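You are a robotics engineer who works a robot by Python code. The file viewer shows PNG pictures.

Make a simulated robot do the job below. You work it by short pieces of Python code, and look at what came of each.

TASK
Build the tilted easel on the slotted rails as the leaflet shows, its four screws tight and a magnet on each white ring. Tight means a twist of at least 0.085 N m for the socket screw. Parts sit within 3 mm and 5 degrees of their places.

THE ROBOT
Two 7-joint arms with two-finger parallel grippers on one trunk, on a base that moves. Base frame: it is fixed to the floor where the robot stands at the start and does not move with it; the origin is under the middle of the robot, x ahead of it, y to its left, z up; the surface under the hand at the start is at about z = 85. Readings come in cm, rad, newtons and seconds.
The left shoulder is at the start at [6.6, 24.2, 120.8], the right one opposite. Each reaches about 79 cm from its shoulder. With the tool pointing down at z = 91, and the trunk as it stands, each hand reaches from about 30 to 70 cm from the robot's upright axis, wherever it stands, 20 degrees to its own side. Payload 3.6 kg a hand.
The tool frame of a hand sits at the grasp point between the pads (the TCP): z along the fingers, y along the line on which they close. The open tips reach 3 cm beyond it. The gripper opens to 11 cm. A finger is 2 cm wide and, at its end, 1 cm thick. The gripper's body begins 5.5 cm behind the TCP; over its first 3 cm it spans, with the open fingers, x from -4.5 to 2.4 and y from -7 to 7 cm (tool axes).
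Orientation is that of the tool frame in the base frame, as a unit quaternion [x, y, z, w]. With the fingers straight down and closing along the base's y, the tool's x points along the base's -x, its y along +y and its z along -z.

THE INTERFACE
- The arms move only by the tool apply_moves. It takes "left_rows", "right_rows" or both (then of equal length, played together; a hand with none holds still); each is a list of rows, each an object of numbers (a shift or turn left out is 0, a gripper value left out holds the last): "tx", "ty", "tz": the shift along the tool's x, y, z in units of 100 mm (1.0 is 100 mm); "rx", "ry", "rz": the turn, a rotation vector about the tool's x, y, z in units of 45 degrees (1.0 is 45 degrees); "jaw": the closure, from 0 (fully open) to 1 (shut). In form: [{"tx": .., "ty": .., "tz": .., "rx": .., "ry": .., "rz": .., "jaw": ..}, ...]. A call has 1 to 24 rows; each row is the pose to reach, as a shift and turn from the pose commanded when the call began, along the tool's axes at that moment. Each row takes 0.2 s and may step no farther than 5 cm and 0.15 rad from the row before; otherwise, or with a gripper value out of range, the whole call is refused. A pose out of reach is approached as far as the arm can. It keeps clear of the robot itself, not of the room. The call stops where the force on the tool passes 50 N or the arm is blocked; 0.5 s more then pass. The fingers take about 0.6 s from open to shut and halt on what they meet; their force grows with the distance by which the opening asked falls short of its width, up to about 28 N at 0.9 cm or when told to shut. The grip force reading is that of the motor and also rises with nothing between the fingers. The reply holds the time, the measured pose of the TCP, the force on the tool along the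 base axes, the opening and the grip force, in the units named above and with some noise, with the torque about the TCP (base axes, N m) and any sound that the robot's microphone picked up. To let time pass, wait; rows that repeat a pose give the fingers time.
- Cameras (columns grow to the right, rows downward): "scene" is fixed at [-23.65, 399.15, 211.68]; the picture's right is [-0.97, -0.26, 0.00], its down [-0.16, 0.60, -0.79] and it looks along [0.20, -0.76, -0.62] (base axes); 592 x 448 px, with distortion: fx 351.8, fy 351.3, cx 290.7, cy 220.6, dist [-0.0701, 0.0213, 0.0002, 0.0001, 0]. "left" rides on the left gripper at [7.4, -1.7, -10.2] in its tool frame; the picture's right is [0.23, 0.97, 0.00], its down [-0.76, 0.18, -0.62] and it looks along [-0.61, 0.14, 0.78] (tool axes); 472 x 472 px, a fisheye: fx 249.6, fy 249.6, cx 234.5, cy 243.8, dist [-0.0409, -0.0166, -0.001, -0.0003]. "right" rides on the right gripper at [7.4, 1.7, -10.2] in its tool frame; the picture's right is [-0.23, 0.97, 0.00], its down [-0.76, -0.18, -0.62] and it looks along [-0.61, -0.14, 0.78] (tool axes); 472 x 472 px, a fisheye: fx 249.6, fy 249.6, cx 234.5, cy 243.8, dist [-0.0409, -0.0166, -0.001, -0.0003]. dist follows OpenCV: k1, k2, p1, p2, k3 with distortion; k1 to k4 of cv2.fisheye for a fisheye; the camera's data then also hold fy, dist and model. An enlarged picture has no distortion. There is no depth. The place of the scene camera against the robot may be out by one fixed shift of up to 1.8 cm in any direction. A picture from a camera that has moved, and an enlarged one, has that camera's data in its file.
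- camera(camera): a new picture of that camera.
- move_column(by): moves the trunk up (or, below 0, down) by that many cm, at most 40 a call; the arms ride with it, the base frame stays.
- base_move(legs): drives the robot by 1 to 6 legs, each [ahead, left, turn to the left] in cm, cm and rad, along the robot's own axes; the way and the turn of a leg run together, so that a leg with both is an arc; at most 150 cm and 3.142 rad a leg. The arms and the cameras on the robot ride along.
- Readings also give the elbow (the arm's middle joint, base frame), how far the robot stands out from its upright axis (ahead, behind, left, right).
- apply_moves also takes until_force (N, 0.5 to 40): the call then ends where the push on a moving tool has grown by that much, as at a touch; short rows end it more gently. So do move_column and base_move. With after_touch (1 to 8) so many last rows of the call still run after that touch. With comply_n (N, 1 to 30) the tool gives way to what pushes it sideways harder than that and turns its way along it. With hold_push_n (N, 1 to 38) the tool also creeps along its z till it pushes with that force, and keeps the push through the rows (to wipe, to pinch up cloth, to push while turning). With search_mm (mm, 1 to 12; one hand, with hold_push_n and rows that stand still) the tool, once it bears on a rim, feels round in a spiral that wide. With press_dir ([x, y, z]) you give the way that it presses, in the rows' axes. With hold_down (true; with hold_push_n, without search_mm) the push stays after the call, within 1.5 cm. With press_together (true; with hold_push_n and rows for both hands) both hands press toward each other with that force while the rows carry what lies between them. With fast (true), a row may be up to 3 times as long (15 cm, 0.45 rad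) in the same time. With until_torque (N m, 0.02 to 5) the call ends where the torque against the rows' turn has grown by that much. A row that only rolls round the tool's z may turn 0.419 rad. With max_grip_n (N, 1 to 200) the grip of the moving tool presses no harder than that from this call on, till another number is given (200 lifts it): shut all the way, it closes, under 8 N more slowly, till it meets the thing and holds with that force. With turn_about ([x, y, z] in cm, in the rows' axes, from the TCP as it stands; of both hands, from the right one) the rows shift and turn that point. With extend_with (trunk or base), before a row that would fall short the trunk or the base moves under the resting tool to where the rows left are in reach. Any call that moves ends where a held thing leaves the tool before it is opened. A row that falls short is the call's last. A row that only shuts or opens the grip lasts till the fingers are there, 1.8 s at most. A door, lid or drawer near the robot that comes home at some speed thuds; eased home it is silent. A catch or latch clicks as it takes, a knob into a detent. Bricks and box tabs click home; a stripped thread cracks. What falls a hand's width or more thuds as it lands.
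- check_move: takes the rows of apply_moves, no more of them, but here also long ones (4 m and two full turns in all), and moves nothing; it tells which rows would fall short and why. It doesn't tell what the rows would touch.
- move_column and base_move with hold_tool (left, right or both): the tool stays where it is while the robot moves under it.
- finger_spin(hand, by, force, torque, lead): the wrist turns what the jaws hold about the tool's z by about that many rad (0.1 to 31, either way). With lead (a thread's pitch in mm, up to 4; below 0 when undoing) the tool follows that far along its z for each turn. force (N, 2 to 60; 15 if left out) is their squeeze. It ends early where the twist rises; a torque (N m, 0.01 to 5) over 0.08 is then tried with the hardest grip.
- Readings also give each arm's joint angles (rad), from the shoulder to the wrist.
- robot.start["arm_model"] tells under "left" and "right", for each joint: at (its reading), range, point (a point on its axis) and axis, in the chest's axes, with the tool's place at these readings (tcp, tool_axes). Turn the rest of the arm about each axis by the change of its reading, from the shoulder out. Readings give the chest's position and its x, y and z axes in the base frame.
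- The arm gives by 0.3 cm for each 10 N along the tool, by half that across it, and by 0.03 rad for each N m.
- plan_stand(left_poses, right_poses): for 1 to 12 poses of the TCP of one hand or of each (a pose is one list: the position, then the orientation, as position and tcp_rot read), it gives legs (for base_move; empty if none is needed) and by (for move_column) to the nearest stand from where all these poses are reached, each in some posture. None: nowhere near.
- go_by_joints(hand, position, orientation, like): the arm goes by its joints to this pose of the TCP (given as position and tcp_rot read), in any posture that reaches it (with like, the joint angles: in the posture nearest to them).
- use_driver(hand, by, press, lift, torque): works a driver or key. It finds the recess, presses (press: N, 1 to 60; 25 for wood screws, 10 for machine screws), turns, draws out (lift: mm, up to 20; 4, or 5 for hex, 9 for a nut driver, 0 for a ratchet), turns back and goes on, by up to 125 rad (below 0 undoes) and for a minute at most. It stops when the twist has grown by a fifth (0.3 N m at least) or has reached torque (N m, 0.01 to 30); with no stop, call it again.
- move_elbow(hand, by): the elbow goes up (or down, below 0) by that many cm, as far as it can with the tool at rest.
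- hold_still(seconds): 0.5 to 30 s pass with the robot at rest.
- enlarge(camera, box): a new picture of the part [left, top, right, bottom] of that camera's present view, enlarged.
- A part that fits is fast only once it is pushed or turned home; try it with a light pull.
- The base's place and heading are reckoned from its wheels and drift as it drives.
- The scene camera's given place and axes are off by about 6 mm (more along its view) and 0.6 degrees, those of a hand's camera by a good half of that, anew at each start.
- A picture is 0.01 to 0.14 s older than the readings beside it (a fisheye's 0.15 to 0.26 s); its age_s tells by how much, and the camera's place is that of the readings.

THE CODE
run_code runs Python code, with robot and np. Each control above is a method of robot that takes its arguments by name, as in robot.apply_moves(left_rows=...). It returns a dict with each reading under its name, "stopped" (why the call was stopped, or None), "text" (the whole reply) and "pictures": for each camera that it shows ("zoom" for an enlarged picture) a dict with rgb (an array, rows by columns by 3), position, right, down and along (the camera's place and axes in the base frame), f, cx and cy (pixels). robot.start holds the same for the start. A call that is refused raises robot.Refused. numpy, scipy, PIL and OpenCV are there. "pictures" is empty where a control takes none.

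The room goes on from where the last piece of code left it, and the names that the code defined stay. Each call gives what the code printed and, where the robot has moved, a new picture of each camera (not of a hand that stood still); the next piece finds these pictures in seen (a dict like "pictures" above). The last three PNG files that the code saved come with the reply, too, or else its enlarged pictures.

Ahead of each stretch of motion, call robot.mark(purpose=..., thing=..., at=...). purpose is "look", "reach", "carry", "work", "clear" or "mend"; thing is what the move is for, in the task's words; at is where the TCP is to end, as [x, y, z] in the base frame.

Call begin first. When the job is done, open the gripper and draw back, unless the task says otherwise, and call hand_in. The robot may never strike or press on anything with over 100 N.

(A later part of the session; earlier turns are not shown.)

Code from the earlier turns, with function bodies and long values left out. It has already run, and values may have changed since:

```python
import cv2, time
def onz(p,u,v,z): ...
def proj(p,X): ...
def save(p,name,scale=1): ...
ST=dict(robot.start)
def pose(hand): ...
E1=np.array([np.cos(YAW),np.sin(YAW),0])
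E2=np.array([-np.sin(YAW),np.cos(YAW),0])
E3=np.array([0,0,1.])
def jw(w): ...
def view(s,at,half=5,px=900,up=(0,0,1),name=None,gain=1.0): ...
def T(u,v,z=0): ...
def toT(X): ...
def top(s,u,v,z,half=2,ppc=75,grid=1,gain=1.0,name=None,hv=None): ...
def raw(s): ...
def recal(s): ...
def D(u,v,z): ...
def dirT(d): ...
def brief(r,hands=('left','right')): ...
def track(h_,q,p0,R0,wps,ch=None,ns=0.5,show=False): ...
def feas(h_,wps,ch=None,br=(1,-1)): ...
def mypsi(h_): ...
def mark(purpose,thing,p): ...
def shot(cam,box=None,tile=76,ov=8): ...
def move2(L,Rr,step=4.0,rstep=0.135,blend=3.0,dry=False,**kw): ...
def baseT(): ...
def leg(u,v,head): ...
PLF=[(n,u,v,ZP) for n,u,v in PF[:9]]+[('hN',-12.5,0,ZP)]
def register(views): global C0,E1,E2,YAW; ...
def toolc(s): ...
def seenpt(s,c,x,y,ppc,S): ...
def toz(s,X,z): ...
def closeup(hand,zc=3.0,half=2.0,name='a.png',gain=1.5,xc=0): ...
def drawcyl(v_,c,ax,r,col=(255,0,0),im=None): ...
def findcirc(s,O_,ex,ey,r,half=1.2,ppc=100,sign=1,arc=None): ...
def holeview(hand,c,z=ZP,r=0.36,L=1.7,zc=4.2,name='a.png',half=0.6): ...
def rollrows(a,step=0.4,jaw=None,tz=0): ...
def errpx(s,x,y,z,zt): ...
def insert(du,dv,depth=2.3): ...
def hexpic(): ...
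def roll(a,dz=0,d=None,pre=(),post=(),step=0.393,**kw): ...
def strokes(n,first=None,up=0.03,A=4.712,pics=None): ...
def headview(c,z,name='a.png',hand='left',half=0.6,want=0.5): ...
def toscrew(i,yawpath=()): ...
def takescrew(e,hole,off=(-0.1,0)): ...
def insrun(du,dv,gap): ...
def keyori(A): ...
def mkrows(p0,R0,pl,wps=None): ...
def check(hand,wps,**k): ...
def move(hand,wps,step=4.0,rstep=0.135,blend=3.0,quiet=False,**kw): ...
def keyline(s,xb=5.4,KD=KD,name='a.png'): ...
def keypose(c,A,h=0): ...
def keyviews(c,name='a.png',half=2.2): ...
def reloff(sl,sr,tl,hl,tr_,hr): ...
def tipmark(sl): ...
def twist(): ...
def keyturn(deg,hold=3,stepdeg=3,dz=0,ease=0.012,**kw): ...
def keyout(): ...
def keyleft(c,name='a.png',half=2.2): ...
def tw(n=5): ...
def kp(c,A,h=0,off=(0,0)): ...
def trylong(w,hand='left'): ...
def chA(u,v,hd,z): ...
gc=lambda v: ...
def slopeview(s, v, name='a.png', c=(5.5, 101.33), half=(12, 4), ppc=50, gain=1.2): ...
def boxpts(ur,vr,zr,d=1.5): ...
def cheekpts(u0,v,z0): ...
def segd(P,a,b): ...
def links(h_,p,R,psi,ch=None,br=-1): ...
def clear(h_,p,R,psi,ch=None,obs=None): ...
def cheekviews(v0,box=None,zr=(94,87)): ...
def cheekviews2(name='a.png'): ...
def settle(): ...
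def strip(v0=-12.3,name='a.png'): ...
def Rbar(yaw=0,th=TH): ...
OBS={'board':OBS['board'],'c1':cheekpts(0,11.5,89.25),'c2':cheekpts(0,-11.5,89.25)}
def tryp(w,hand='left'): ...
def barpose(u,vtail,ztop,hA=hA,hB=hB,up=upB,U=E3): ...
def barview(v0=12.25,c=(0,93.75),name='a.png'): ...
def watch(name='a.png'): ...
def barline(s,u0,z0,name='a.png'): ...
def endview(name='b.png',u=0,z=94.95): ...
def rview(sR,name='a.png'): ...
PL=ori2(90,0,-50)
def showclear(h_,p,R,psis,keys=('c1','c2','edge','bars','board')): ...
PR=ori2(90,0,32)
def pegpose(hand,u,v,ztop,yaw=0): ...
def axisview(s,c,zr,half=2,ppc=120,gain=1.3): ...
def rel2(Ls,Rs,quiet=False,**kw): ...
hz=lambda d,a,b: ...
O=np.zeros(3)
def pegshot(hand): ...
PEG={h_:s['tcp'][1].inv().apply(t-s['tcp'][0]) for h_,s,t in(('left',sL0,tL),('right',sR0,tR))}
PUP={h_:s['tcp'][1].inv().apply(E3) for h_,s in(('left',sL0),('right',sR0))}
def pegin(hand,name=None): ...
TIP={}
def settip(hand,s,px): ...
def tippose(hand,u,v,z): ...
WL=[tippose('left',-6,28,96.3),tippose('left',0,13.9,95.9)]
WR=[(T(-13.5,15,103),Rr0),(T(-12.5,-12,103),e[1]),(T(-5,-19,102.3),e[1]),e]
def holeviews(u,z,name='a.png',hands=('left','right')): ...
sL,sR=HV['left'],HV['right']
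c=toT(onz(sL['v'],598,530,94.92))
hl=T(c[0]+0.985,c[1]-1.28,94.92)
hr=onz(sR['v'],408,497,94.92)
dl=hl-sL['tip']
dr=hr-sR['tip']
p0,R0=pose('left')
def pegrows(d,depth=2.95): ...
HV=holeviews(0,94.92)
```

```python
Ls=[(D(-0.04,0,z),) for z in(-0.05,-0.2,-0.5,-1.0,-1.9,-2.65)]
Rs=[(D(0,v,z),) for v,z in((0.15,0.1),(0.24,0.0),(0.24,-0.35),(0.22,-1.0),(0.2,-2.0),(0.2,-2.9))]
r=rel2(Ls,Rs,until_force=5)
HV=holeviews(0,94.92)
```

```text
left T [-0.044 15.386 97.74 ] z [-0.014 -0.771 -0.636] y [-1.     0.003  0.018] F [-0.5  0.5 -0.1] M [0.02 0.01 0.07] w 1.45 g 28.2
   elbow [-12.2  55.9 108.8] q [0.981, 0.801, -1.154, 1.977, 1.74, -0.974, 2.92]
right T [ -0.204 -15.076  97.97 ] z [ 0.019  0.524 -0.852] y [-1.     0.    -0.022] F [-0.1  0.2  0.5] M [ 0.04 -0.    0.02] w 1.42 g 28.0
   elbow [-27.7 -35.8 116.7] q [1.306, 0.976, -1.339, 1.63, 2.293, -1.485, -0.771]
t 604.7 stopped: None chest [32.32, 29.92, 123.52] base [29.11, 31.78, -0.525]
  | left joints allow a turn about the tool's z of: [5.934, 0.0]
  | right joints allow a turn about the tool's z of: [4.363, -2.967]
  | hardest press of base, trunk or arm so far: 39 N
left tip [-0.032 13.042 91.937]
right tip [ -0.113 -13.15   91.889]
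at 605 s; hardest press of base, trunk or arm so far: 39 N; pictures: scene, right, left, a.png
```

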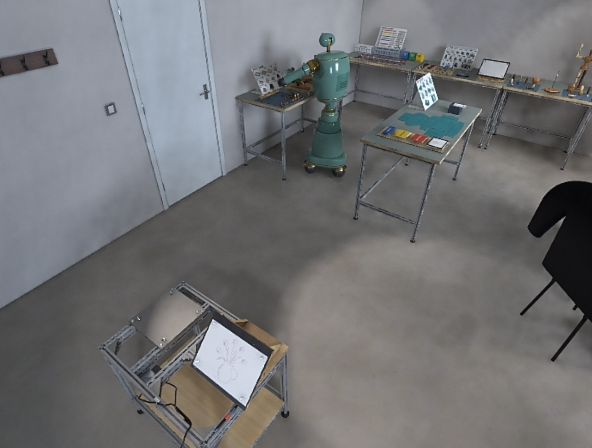

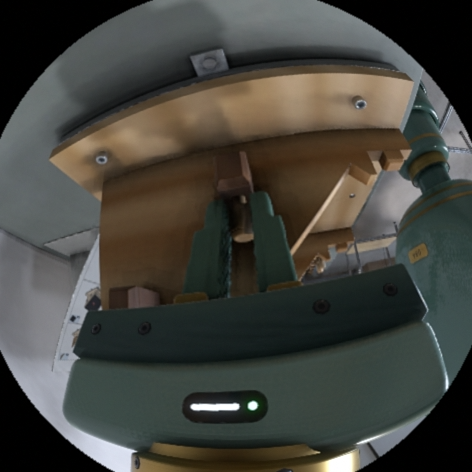

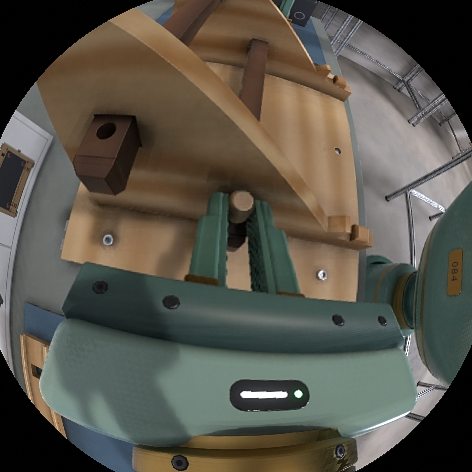

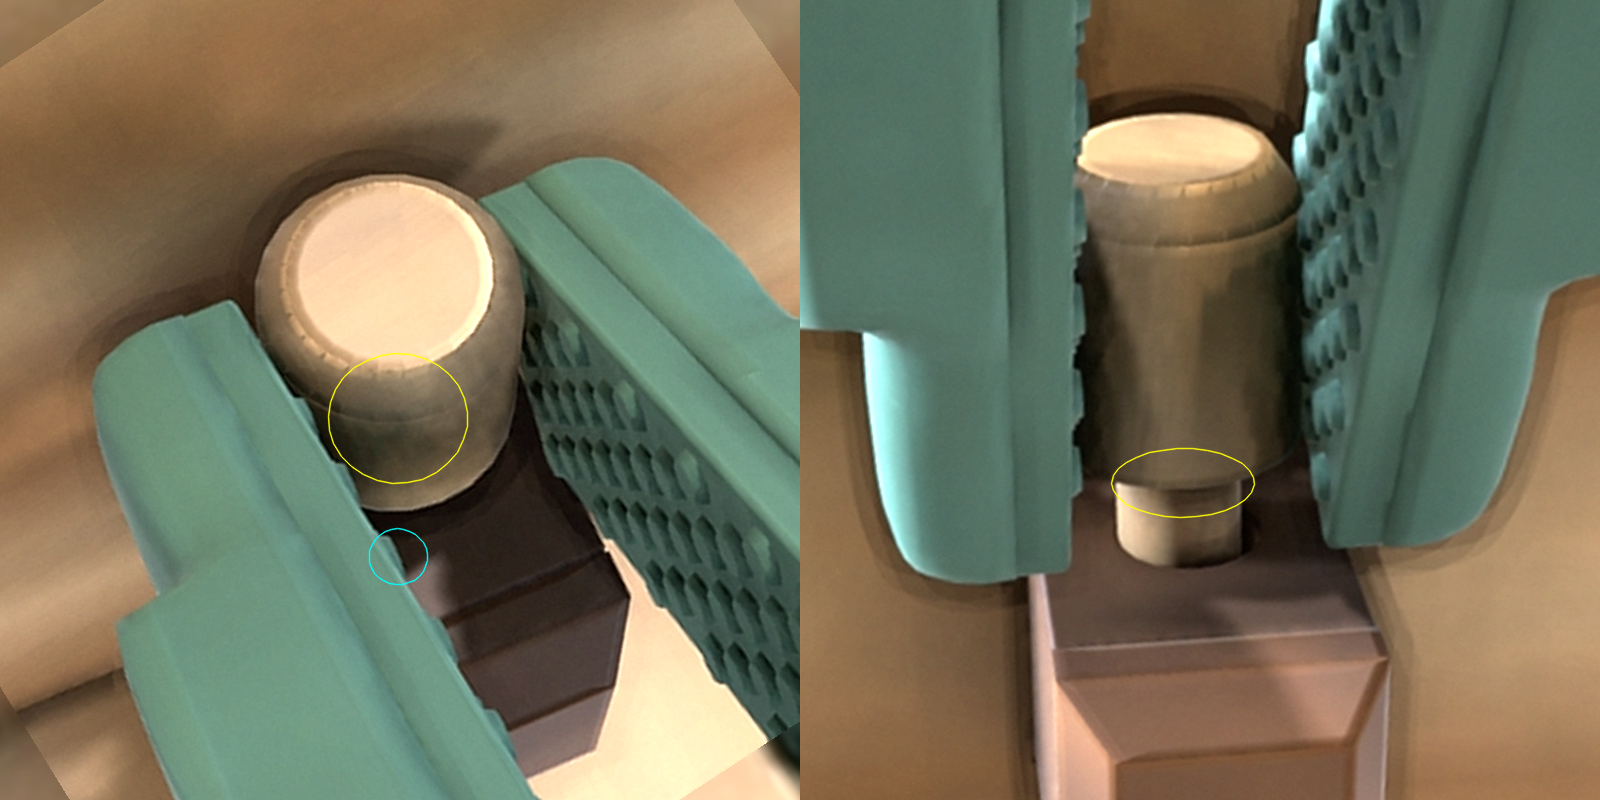

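```python
r=rel2([(-E3*z,) for z in(0.12,0.24,0.32)],[(-E3*z,) for z in(0.25,0.5,0.62)],until_force=4)
mark('clear','wooden pegs',pose('left')[0]+D(0,4,3))
rel2([(O,None,jw(2.6))]*2,[(O,None,jw(2.6))]*2,quiet=True);settle()
HV=holeviews(0,94.92)
```

```text
left T [ 0.079 15.486 97.69 ] z [-0.017 -0.772 -0.636] y [-1.     0.004  0.021] F [-0.6 -0.8  0.4] M [ 0.02  0.01 -0.05] w 1.45 g 27.9
   elbow [-12.2  56.2 108.9] q [0.981, 0.799, -1.154, 1.974, 1.742, -0.974, 2.918]
right T [ -0.218 -15.038  97.97 ] z [ 0.024  0.523 -0.852] y [-1.     0.004 -0.025] F [ 0.5 -0.1  0.8] M [-0.01 -0.   -0.05] w 1.42 g 28.0
   elbow [-27.7 -35.8 116.7] q [1.304, 0.976, -1.337, 1.634, 2.29, -1.482, -0.77]
t 605.7 stopped: stopped in row 2 (right hand): the force on the tool changed by as much as was asked; the commanded pose now lies on the row's line, as far along as the tool got chest [32.32, 29.94, 123.52] base [29.11, 31.78, -0.525]
  | left joints allow a turn about the tool's z of: [5.934, 0.0]
  | right joints allow a turn about the tool's z of: [4.363, -2.967]
  | hardest press of base, trunk or arm so far: 39 N
  | stopped in row 2 (right hand): the force on the tool changed by as much as was asked; the commanded pose now lies on the row's line, as far along as the tool got
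left tip [-0.057 12.987 91.994]
right tip [ -0.202 -13.308  91.82 ]
at 607 s; hardest press of base, trunk or arm so far: 39 N; pictures: scene, right, left, a.png
```

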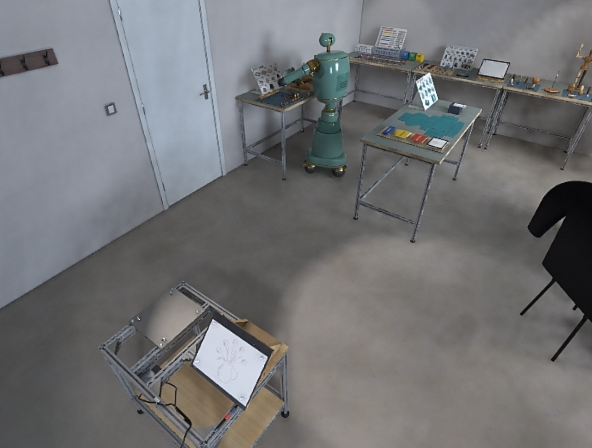

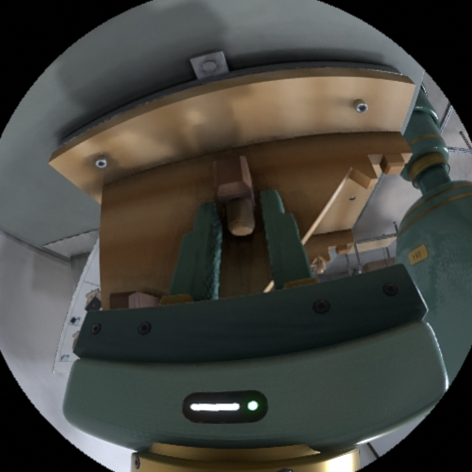

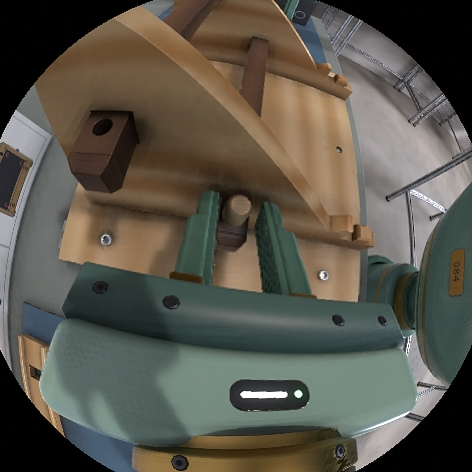

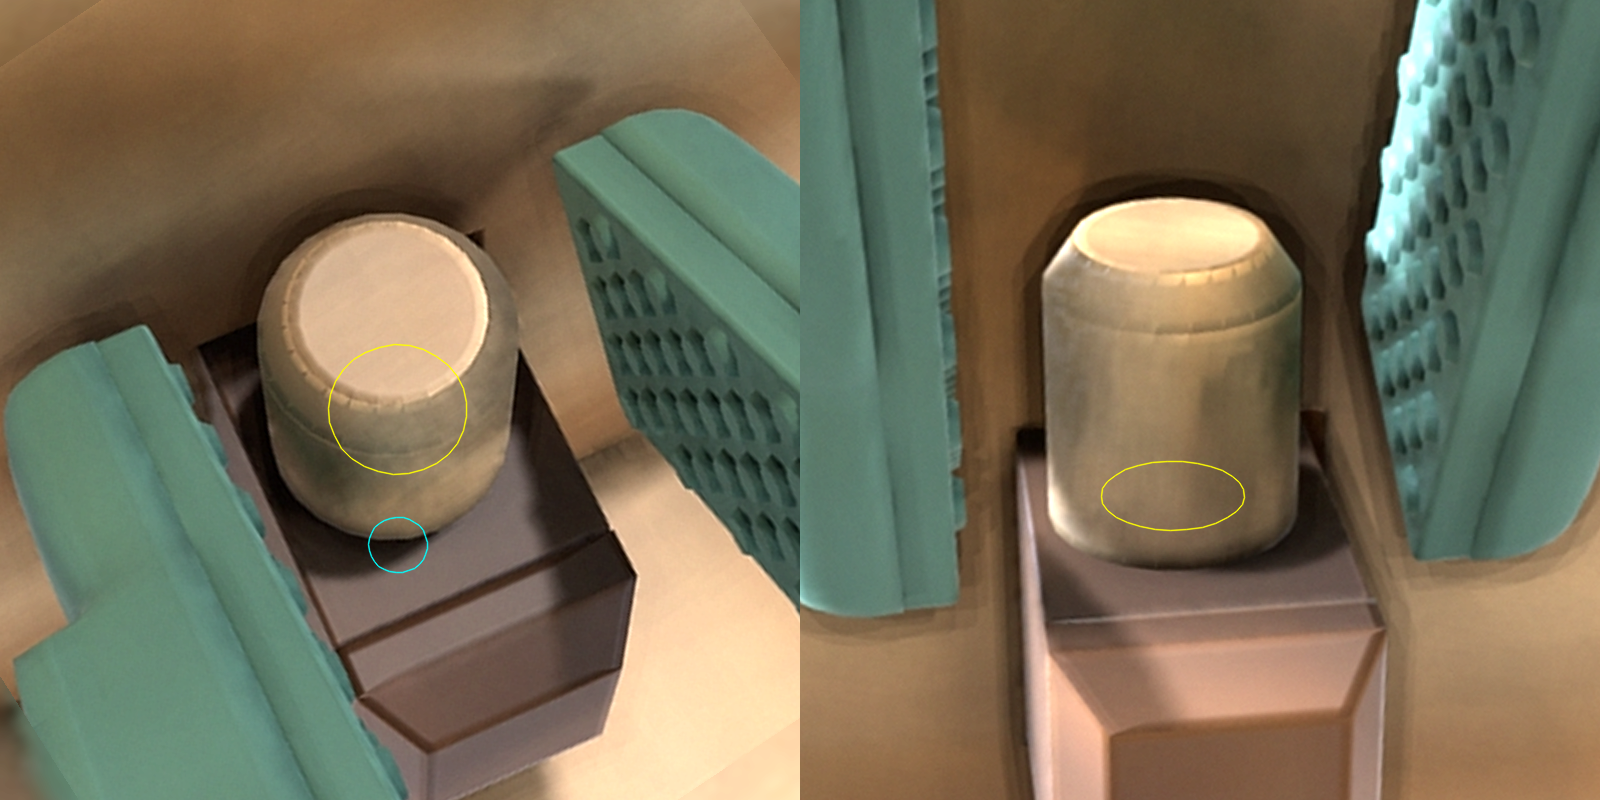

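```python
pl0,Rl0=pose('left');pr0,Rr0=pose('right')
gl=(T(-12.62,38.45,91.35),PL);gr=(T(-13.03,30.1,91.7),pegpose('right',0,0,0,-15)[1])
WL=[(pl0+D(0,3.5,2.5),Rl0),(T(-8,32,98),PL),(gl[0]+D(0,2,4.5),PL,jw(2.9))]
WR=[(pr0+D(0,-2.2,3.5),Rr0),(T(-6,-18.5,102.5),PR),(T(-12.5,-12,102.5),PR),(T(-13.5,15,102),gr[1]),(gr[0]+D(-0.3,-1.2,4.5),gr[1],jw(2.9))]
move2(WL+[gl],WR+[gr],dry=True)
mark('reach','wooden pegs',gl[0]);move2(WL,WR);settle()
sL=pegshot('left');sR=pegshot('right')
save(np.hstack([top(sL,-12.6,36.25,90.9,3,125,grid=0.5),top(sR,-12.6,31.8,90.9,3,125,grid=0.5)]),'b.png')
```

```text
18 every row is in reach
left T [-12.639  40.621  95.68 ] z [ 0.008 -0.763 -0.646] y [-1.    -0.007 -0.005] F [0.1 0.  0.3] M [-0.03 -0.01  0.  ] w 2.85 g 0.1
   elbow [-29.5  70.  126.5] q [0.607, 1.759, -1.236, 2.272, 2.604, -0.644, 1.587]
right T [-13.521  29.005  96.43 ] z [ 0.134  0.513 -0.848] y [-0.967  0.255  0.002] F [-0.4  0.1 -0.1] M [-0.01 -0.03  0.  ] w 2.91 g 0.0
   elbow [-13.   -9.7 110.9] q [1.276, -0.028, -1.627, 1.913, 1.309, -1.374, 0.887]
t 610.7 stopped: None chest [32.34, 29.95, 123.48] base [29.11, 31.78, -0.525]
  | left joints allow a turn about the tool's z of: [4.887, -1.571]
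  | right joints allow a turn about the tool's z of: [2.269, -4.712]
  | hardest press of base, trunk or arm so far: 39 N
left [-12.455  40.689  95.761] [-10.468  43.731 108.478]
right [-13.54   28.948  96.445] [-18.053  17.732 101.051]
at 611 s; hardest press of base, trunk or arm so far: 39 N; pictures: scene, right, left, b.png
```

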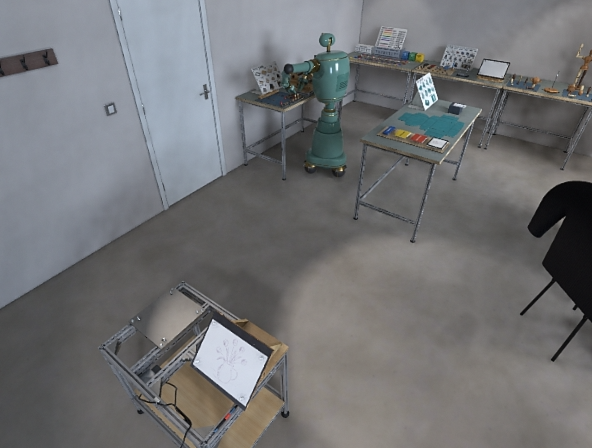

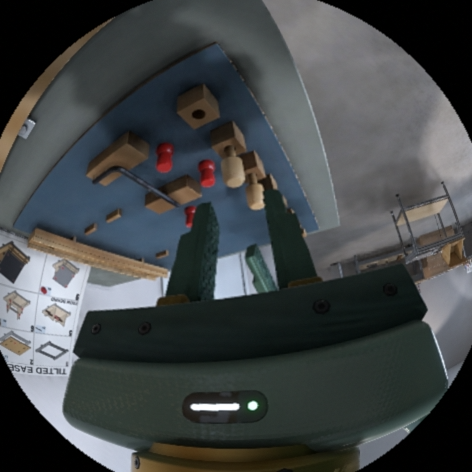

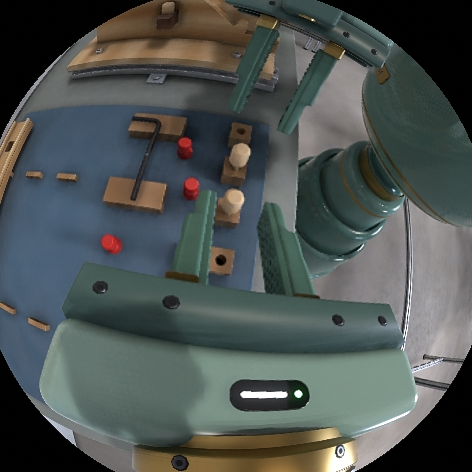

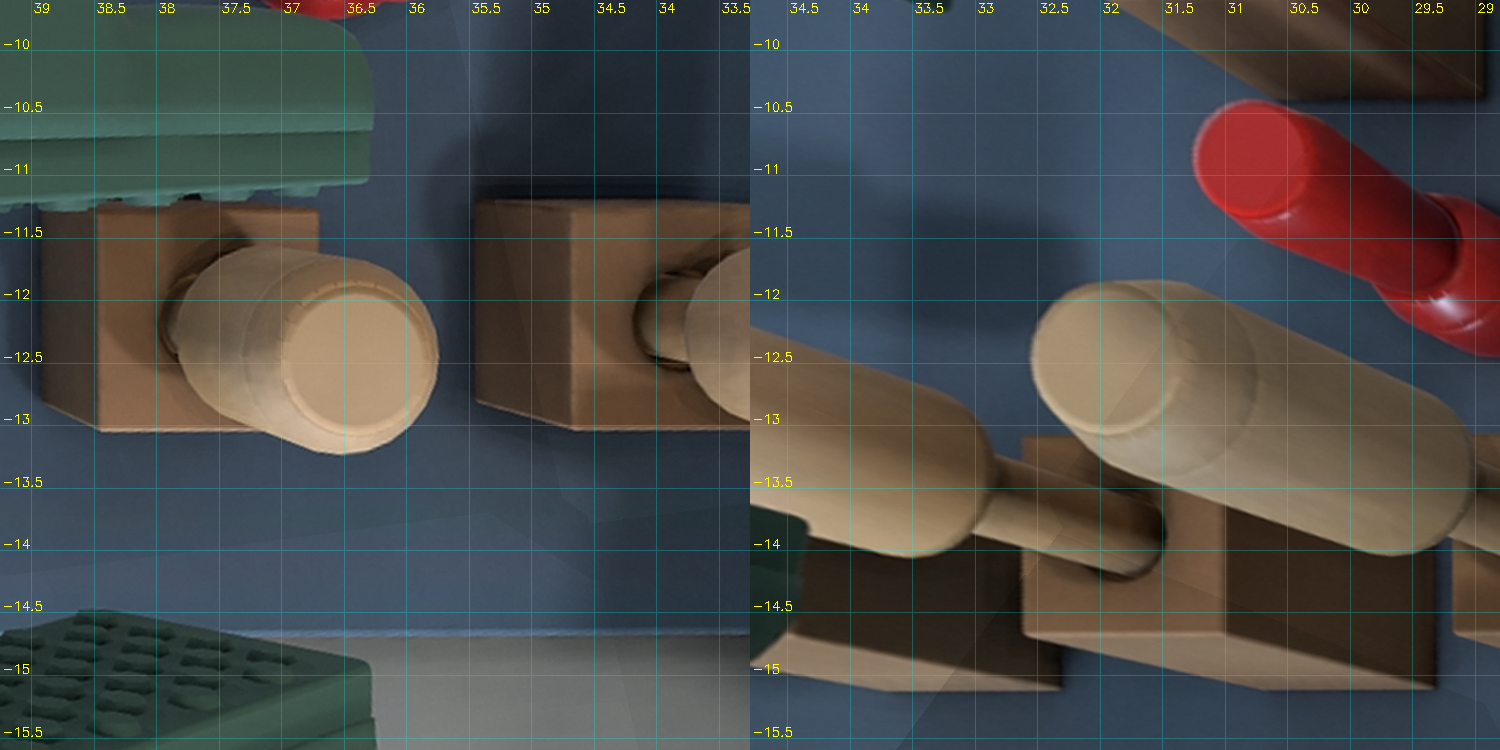

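```python
print(PEG,PUP)
print({k:np.shape(v) for k,v in OBS.items()})
print(PLF)
```

```text
{'left': array([1.144, 0.072, 2.017]), 'right': array([-1.222, -0.099,  1.568])} {'left': array([ 0.768, -0.008, -0.64 ]), 'right': array([-0.523,  0.005, -0.852])}
{'board': (756, 3), 'c1': (582, 3), 'c2': (582, 3), 'pegs': (96, 3), 'edge': (104, 3), 'bars': (168, 3)}
[('hF', 12.5, 0, 89.25), ('sFL', 10, 15.5, 89.25), ('sFR', 10, -15.5, 89.25), ('sNL', -10, 15.5, 89.25), ('sNR', -10, -15.5, 89.25), ('cFL', 15, 18, 89.25), ('cFR', 15, -18, 89.25), ('cNL', -15, 18, 89.25), ('cNR', -15, -18, 89.25), ('hN', -12.5, 0, 89.25)]
at 611 s; hardest press of base, trunk or arm so far: 39 N; pictures: none, as the robot has not moved
```

```python
brief(None)
sL=pegshot('left');sR=pegshot('right')
a=top(sL,-12.48,36.38,90.9,2.5,80,1,1.3);b=top(sR,-12.45,31.95,90.9,2.5,80,1,1.3)
save(np.hstack([a,b]),'a.png')
l=robot.camera(camera='left')['pictures']['left']['rgb'];r=robot.camera(camera='right')['pictures']['right']['rgb']
save(np.hstack([l,r]),'b.png',1.5)
sc=robot.camera(camera='scene')['pictures']['scene'];save(sc,'c.png',1.6)
```

```text
left T [-12.654  40.604  95.68 ] z [ 0.005 -0.763 -0.646] y [-1.    -0.005 -0.003] F [-1.4 -0.8  0.2] M [-0.01  0.03  0.02] w 2.85 g 0.1
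   elbow [-29.5  70.  126.5] q [0.607, 1.759, -1.234, 2.274, 2.602, -0.644, 1.588]
right T [-13.505  28.99   96.43 ] z [ 0.134  0.513 -0.848] y [-0.967  0.255  0.002] F [-0.  -1.3 -0.3] M [ 0.01 -0.01 -0.02] w 2.91 g 0.1
   elbow [-13.   -9.7 110.9] q [1.276, -0.028, -1.627, 1.913, 1.309, -1.374, 0.887]
left [-12.455  40.689  95.761] [-10.468  43.731 108.478]
right [-13.54   28.948  96.445] [-18.053  17.732 101.051]
at 611 s; hardest press of base, trunk or arm so far: 39 N; pictures: a.png, b.png, c.png
```

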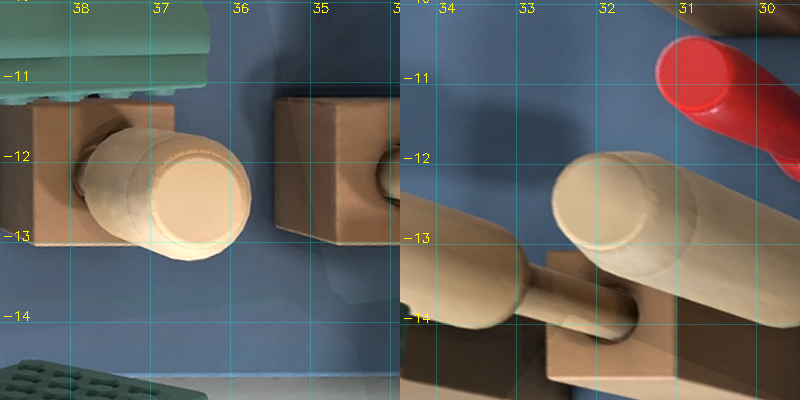

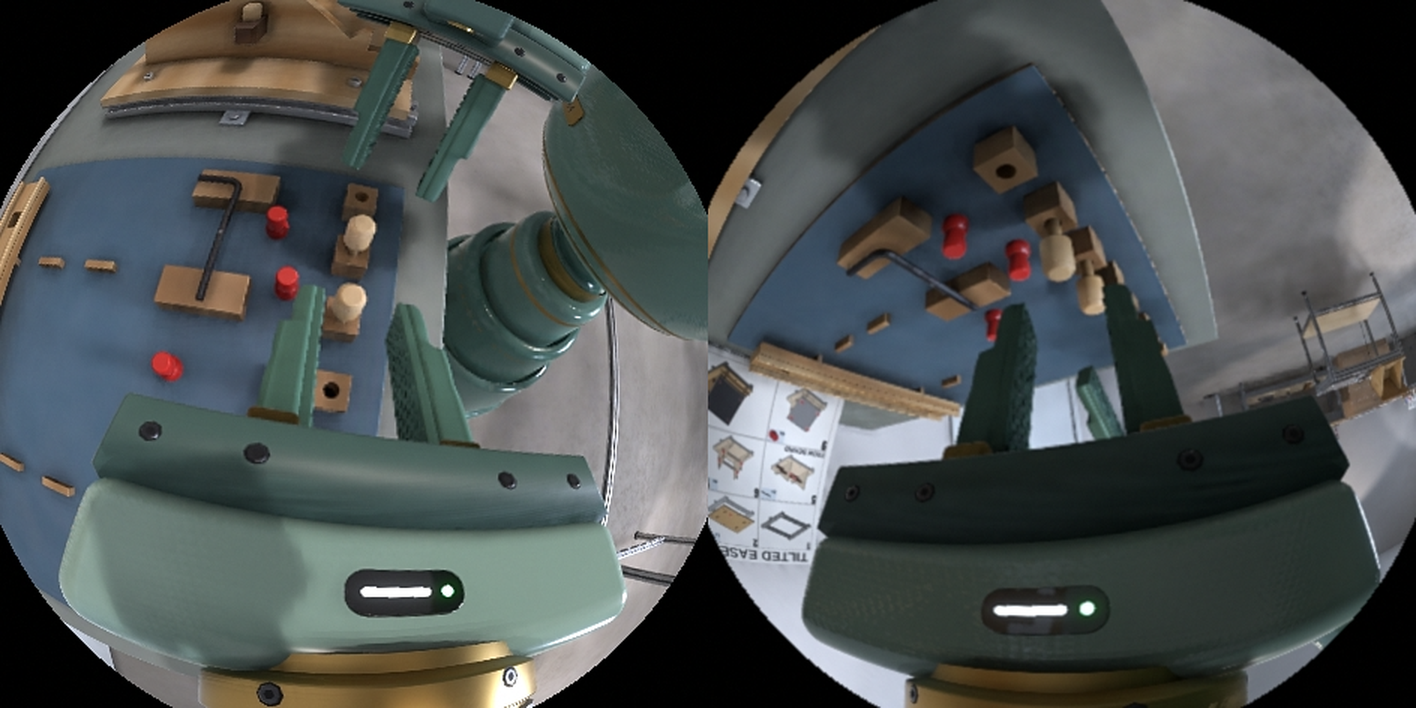

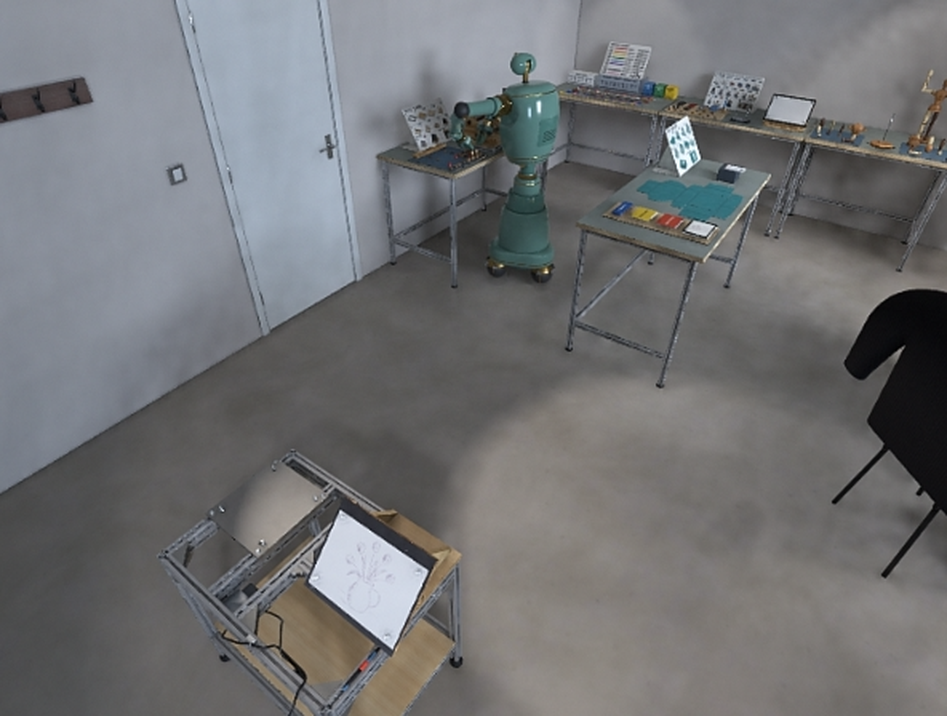

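```python
dl=T(-12.48,38.55,91.35)-sL['tcp'][0];dr=T(-12.93,30.31,91.7)-sR['tcp'][0];print(dirT(dl),dirT(dr))
mark('reach','upper pegs',pose('left')[0]+dl)
def dsc(d): return [(d*np.array([0.6,0.6,0.35]),None,jw(2.7)),(d*np.array([0.9,0.9,0.7]),None,jw(2.7)),(d*np.array([1,1,0.95]),None,jw(2.7)),(d,None,jw(2.7)),(d,None,jw(2.7))]
r=rel2(dsc(dl),dsc(dr),until_force=6)
settle()
sL=pegshot('left');sR=pegshot('right')
a=view(sL,T(-12.48,36.38,90.5),3,600,gain=1.3);b=view(sR,T(-12.45,31.95,90.5),3,600,gain=1.5)
save(np.hstack([a['rgb'],b['rgb']]),'a.png')
```

```text
[-0.025 -2.139 -4.411] [ 0.61   1.362 -4.745]
left T [-12.656  38.465  91.37 ] z [ 0.004 -0.763 -0.647] y [-1.    -0.004 -0.001] F [ 0.7 -0.7 -0.3] M [ 0.    0.02 -0.01] w 2.69 g 0.0
   elbow [-27.5  69.8 122.1] q [0.536, 1.611, -1.248, 2.22, 2.429, -0.538, 1.63]
right T [-12.884  30.316  91.79 ] z [ 0.132  0.515 -0.847] y [-0.967  0.254  0.003] F [-0.3  0.2 -0.4] M [ 0.01 -0.01 -0.02] w 2.68 g 0.1
   elbow [-14.5  -8.4 108.2] q [1.182, -0.056, -1.679, 1.784, 1.204, -1.279, 0.789]
t 613.7 stopped: None chest [32.34, 29.96, 123.48] base [29.11, 31.78, -0.525]
  | left joints allow a turn about the tool's z of: [4.538, -1.396]
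  | right joints allow a turn about the tool's z of: [2.443, -4.363]
  | hardest press of base, trunk or arm so far: 39 N
left [-12.587  38.469  91.293] [-10.569  41.544 103.997]
right [-12.868  30.322  91.535] [-17.44   19.13   96.142]
at 614 s; hardest press of base, trunk or arm so far: 39 N; pictures: scene, right, left, a.png
```

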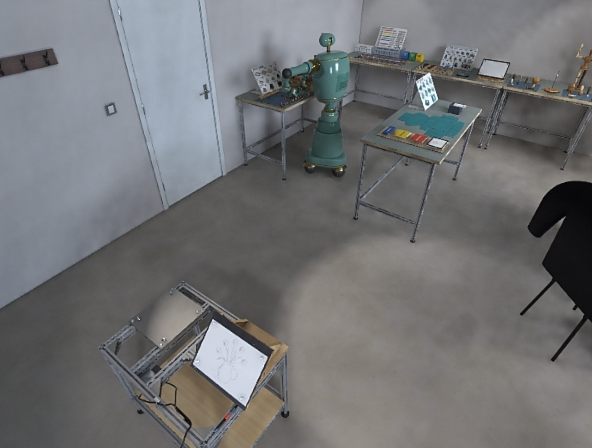

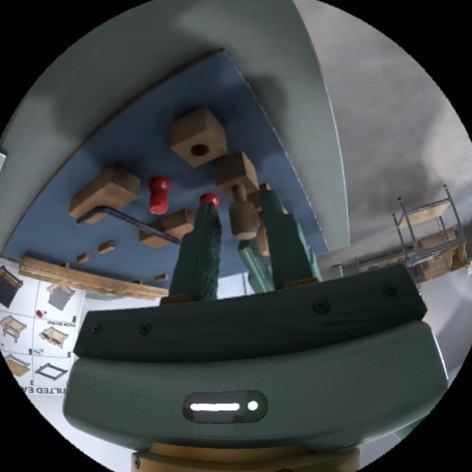

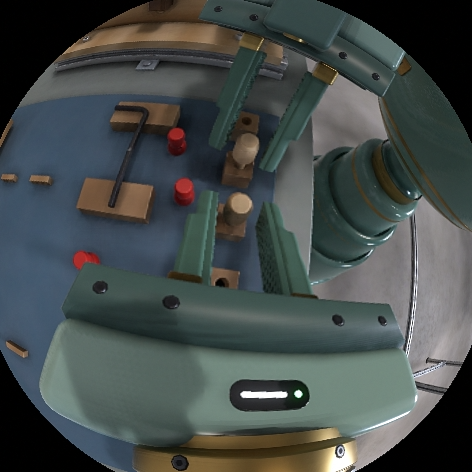

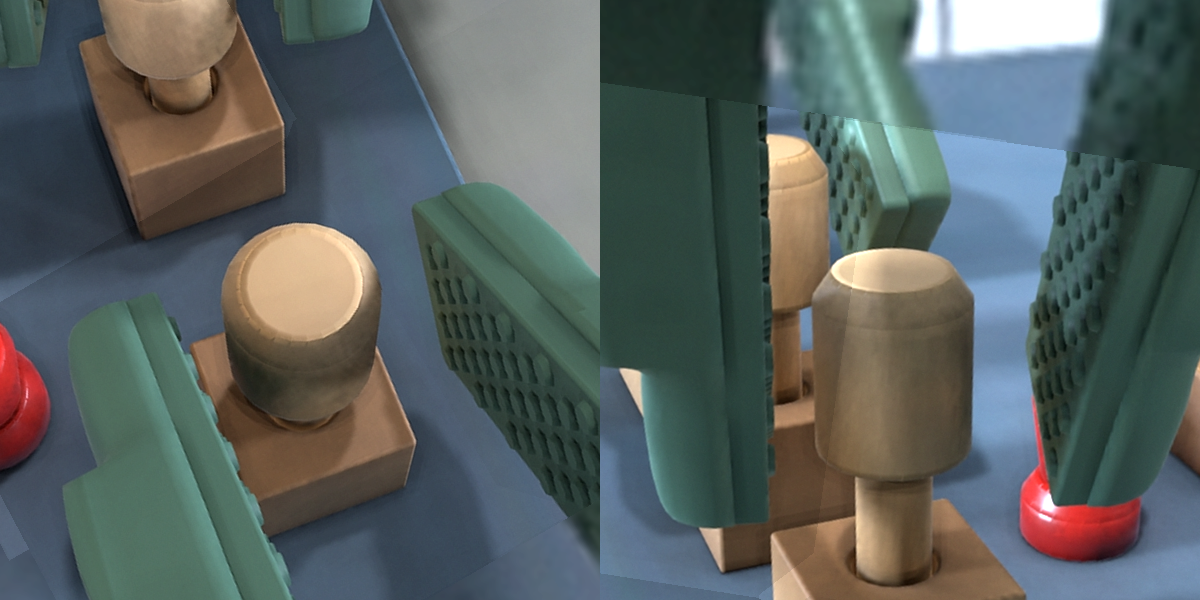

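```python
r=rel2([(O,None,1.0)],[(O,None,1.0)])
sL=pegshot('left');sR=pegshot('right')
a=top(sL,-12.48,36.38,90.9,1.5,130,0.5,1.3);b=top(sR,-12.45,31.95,90.9,1.5,130,0.5,1.5)
save(np.hstack([a,b]),'a.png')
a=view(sL,T(-12.48,36.38,89.5),3,600,gain=1.3);b=view(sR,T(-12.45,31.95,89.5),3,600,gain=1.5)
save(np.hstack([a['rgb'],b['rgb']]),'b.png')
```

```text
left T [-12.628  38.475  91.37 ] z [ 0.004 -0.765 -0.645] y [-1.    -0.003 -0.002] F [-0.1  0.1  0.8] M [ 0.    0.   -0.01] w 1.44 g 28.3
   elbow [-27.4  70.  122.2] q [0.538, 1.609, -1.248, 2.218, 2.433, -0.541, 1.63]
right T [-12.882  30.338  91.78 ] z [ 0.132  0.515 -0.847] y [-0.967  0.254  0.003] F [-0.   0.6  0.2] M [-0.04  0.02  0.03] w 1.45 g 28.0
   elbow [-14.5  -8.4 108.2] q [1.182, -0.058, -1.679, 1.78, 1.204, -1.279, 0.787]
t 615.0 stopped: None chest [32.32, 29.96, 123.48] base [29.11, 31.78, -0.525]
  | left joints allow a turn about the tool's z of: [4.538, -1.396]
  | right joints allow a turn about the tool's z of: [2.443, -4.363]
  | hardest press of base, trunk or arm so far: 39 N
left [-12.564  38.493  91.287] [-10.538  41.577 103.987]
right [-12.875  30.346  91.501] [-17.437  19.152  96.112]
at 615 s; hardest press of base, trunk or arm so far: 39 N; pictures: scene, right, left, a.png, b.png
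```

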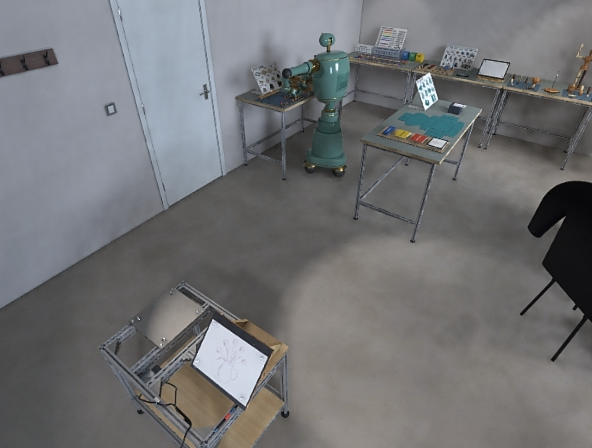

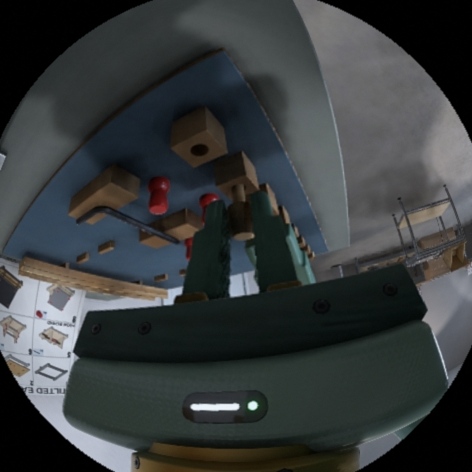

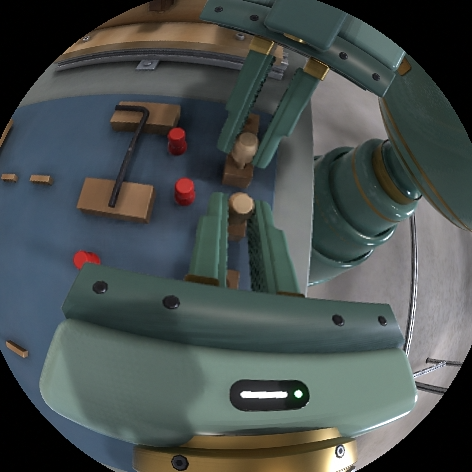

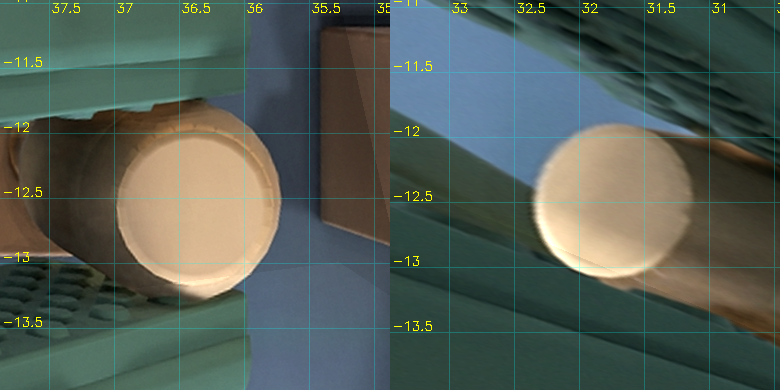

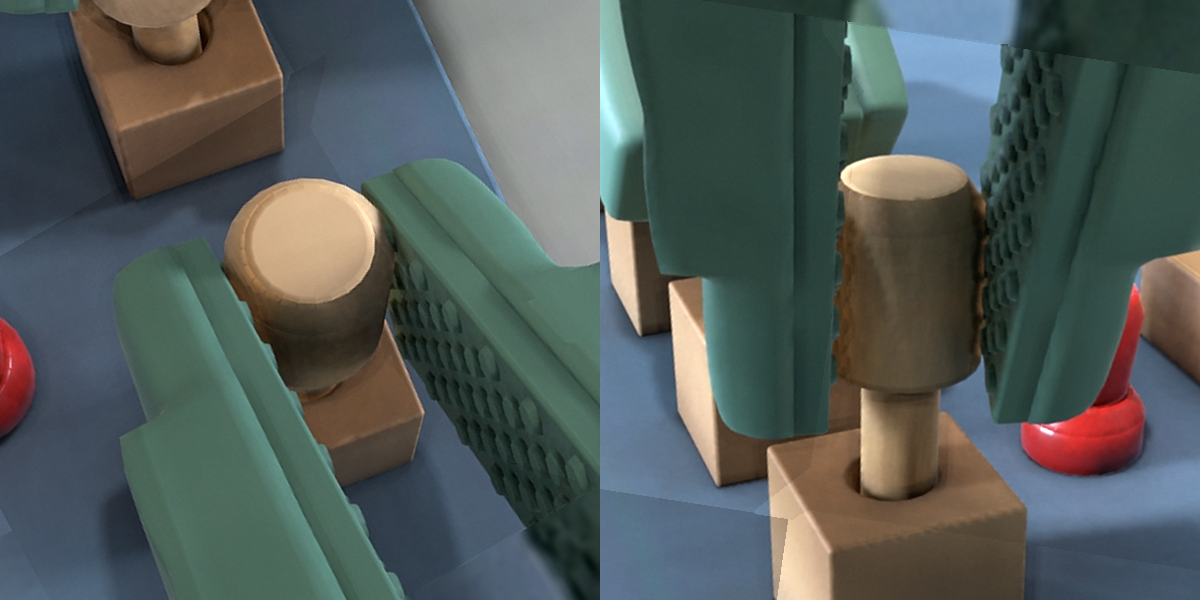

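```python
for h_,s,c in(('left',sL,T(-12.52,36.40,90.9)),('right',sR,T(-12.46,31.85,90.85))):
    p,R=s['tcp'];PEG[h_]=R.inv().apply(c-p);PUP[h_]=R.inv().apply(E3);print(h_,PEG[h_],PUP[h_],'old tip',TIP[h_]);TIP[h_]=PEG[h_]-5.35*PUP[h_];print(TIP[h_])
pl_,Rl_=tippose('left',7,14.0,103.5);pr_,Rr_=tippose('right',7,-14.25,103.5)
print(toT(pl_),toT(pr_))
pL0,RL0=pose('left');pR0,RR0=pose('right')
WL=[(pL0+E3*3.0,RL0),(pL0+E3*8,RL0),(T(-3,30,108),Rl_),(pl_+D(0,3,1.5),Rl_),(pl_,Rl_)]
WR=[(pR0+E3*3.0,RR0),(pR0+E3*8,RR0),(T(-13.5,15,104),RR0),(T(-12.5,-12,105),Rr_),(T(-4,-19.5,108),Rr_),(pr_+D(0,-3,1.5),Rr_),(pr_,Rr_)]
tryp(WL,'left');tryp(WR,'right')
feas('left',WL,br=(-1,));feas('right',WR,br=(-1,))
for h_,W in(('left',WL),('right',WR)):
    print(track(h_,np.array(ST[h_+'_joint angles']),*pose(h_),W,show=True)[:2])
showclear('left',pl_,Rl_,[40,60,80,100,120]);showclear('right',pr_,Rr_,[20,40,60,80,100,120])
print(mypsi('left'),mypsi('right'))
```

```text
left [ 1.053 -0.036  1.85 ] [ 0.765 -0.001 -0.644] old tip [-2.982 -0.013  5.447]
[-3.038 -0.03   5.297]
right [-0.98  -0.014  1.378] [-0.529  0.001 -0.848] old tip [1.592 0.017 6.147]
[ 1.852 -0.02   5.917]
[  6.964  16.093 109.237] [  6.987 -15.81  109.501]
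12 every row is in reach 
20 every row is in reach 
[-13.  38.  94.] L30  -1:[(25, 100)][ 2.3 -2.2  2.7]
[-13.  38.  99.] L28  -1:[(40, 90)][ 2.4 -2.1  2.9]
[ -3.  30. 108.] L32  -1:[(15, 25), (65, 100)][ 2.3 -1.1  2.7]
[  7.  19. 111.] L41  -1:[(5, 20), (75, 110)][ 2.5 -0.8  2.6]
[  7.  16. 109.] L42  -1:[(0, 10), (75, 115)][ 2.5 -0.7  2.5]
[-13.  30.  95.] L41  -1:[(10, 130)][ 1.3 -1.4  0.8]
[-13.  30. 100.] L40  -1:[(20, 140)][ 1.4 -1.4  0.9]
[-13.  15. 104.] L30  -1:[(25, 160)][ 1.9 -2.5  1. ]
[-12. -12. 105.] L33  -1:[(35, 105)][ 2.5 -2.4  0.1]
[ -4. -20. 108.] L43  -1:[(40, 105)][ 2.5 -2.  -0.4]
[  7. -19. 111.] L53  -1:[(35, 90)][ 2.5 -2.4 -0.3]
[  7. -16. 110.] L52  -1:[(30, 100)][ 2.4 -2.4 -0.3]
0.7 [ 0.58  1.65 -1.24  2.26  2.45 -0.57  1.67] e 0.000 elb [-28.  70. 124.]
1.6 [ 0.67  1.73 -1.23  2.33  2.47 -0.63  1.77] e 0.000 elb [-29.  70. 126.]
2.1 [ 0.74  1.74 -1.16  2.37  2.45 -0.7   1.95] e 0.000 elb [-30.  70. 126.]
3.1 [ 1.06  1.29 -0.98  2.2   2.25 -1.09  2.73] e 0.001 elb [-20.  66. 118.]
4.5 [ 1.66  0.86 -1.58  1.81  2.28 -0.93  2.73] e 0.001 elb [ -8.  57. 123.]
5.0 [ 1.75  0.81 -1.72  1.8   2.31 -0.82  2.68] e 0.001 elb [ -7.  56. 124.]
(np.float64(0.0008782970021666017), np.float64(0.14370616257662627))
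0.7 [ 1.21 -0.06 -1.64  1.81  1.26 -1.33  0.81] e 0.000 elb [-14.  -8. 109.]
1.6 [ 1.29 -0.07 -1.58  1.87  1.36 -1.41  0.87] e 0.000 elb [-13.  -8. 111.]
2.2 [ 1.35  0.01 -1.54  1.97  1.44 -1.44  0.9 ] e 0.000 elb [-12. -11. 113.]
3.1 [ 1.41  0.53 -1.43  2.34  1.65 -1.41  0.7 ] e 0.000 elb [-17. -26. 116.]
4.0 [ 1.32  1.26 -1.24  2.2   2.32 -1.48 -0.44] e 0.000 elb [-35. -39. 120.]
5.0 [ 1.4   1.13 -1.19  1.73  2.55 -1.8  -0.58] e 0.000 elb [-31. -38. 120.]
6.5 [ 1.47  0.73 -1.07  1.21  2.53 -2.07 -0.53] e 0.000 elb [-21. -31. 119.]
7.0 [ 1.42  0.71 -1.01  1.25  2.49 -2.07 -0.49] e 0.000 elb [-21. -31. 118.]
(np.float64(0.0003106020314009924), np.float64(0.13030278931302686))
   40 [-10.  48. 106.] -0.11 {'c1': 12.1, 'c2': 34.2, 'edge': 23.1, 'bars': 14.7, 'board': 70.1}
   60 [ -9.  53. 111.] -0.04 {'c1': 12.1, 'c2': 34.2, 'edge': 28.8, 'bars': 14.7, 'board': 70.1}
   80 [ -8.  55. 118.] 0.13 {'c1': 12.1, 'c2': 34.2, 'edge': 35.1, 'bars': 14.7, 'board': 70.1}
   100 [ -7.  55. 126.] 0.39 {'c1': 12.1, 'c2': 34.2, 'edge': 39.5, 'bars': 14.7, 'board': 70.1}
   120 [ -8.  53. 133.] -0.01 {'c1': 12.1, 'c2': 34.2, 'edge': 40.4, 'bars': 14.7, 'board': 70.1}
   20 [-17. -23. 110.] -1.0 {'c1': 32.2, 'c2': 11.2, 'edge': 41.2, 'bars': 15.6, 'board': 23.3}
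   40 [-19. -27. 113.] 0.35 {'c1': 32.2, 'c2': 11.2, 'edge': 44.5, 'bars': 15.6, 'board': 20.4}
   60 [-20. -30. 117.] 0.4 {'c1': 32.2, 'c2': 11.2, 'edge': 46.8, 'bars': 15.6, 'board': 18.9}
   80 [-21. -32. 122.] 0.28 {'c1': 32.2, 'c2': 11.2, 'edge': 47.8, 'bars': 15.6, 'board': 19.9}
   100 [-21. -32. 127.] 0.09 {'c1': 32.2, 'c2': 11.2, 'edge': 47.8, 'bars': 15.6, 'board': 22.7}
   120 [-21. -30. 132.] -0.18 {'c1': 32.2, 'c2': 11.2, 'edge': 47.8, 'bars': 15.6, 'board': 25.2}
115.0 75.0
at 615 s; hardest press of base, trunk or arm so far: 39 N; pictures: scene
```

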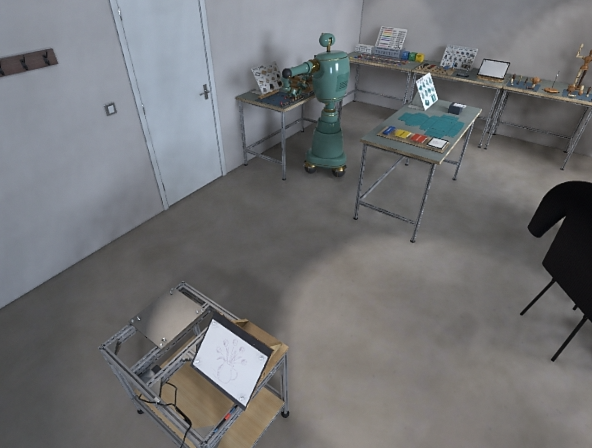

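```python
mark('carry','upper pegs',pl_)
r=move2(WL,WR)
settle()
sL=pegin('left');sR=pegin('right');save(np.hstack([sL['im'],sR['im']]),'a.png')
```

```text
left T [  6.964  15.998 109.16 ] z [ 0.005 -0.765 -0.644] y [-1.    -0.005 -0.001] F [-0.6  0.3 -1. ] M [ 0.02 -0.05  0.04] w 1.44 g 27.9
   elbow [ -8.8  53.8 112.8] q [1.18, 0.71, -0.953, 1.806, 2.025, -1.335, 3.018]
right T [  6.97  -15.919 109.37 ] z [-0.001  0.527 -0.85 ] y [-1.     0.001  0.001] F [ 0.7 -0.6 -0.1] M [ 0.02 -0.02 -0.02] w 1.45 g 28.0
   elbow [-21.3 -32.2 121. ] q [1.539, 0.759, -1.248, 1.264, 2.545, -1.908, -0.597]
t 619.6 stopped: None chest [32.35, 29.93, 123.56] base [29.11, 31.78, -0.525]
  | left joints allow a turn about the tool's z of: [6.283, 0.0]
  | right joints allow a turn about the tool's z of: [3.84, -2.967]
  | hardest press of base, trunk or arm so far: 39 N
left [  7.105  16.013 109.219] [  9.118  19.07  121.927]
right [  6.842 -15.944 109.356] [  5.291 -27.918 114.002]
at 620 s; hardest press of base, trunk or arm so far: 39 N; pictures: scene, right, left, a.png
```

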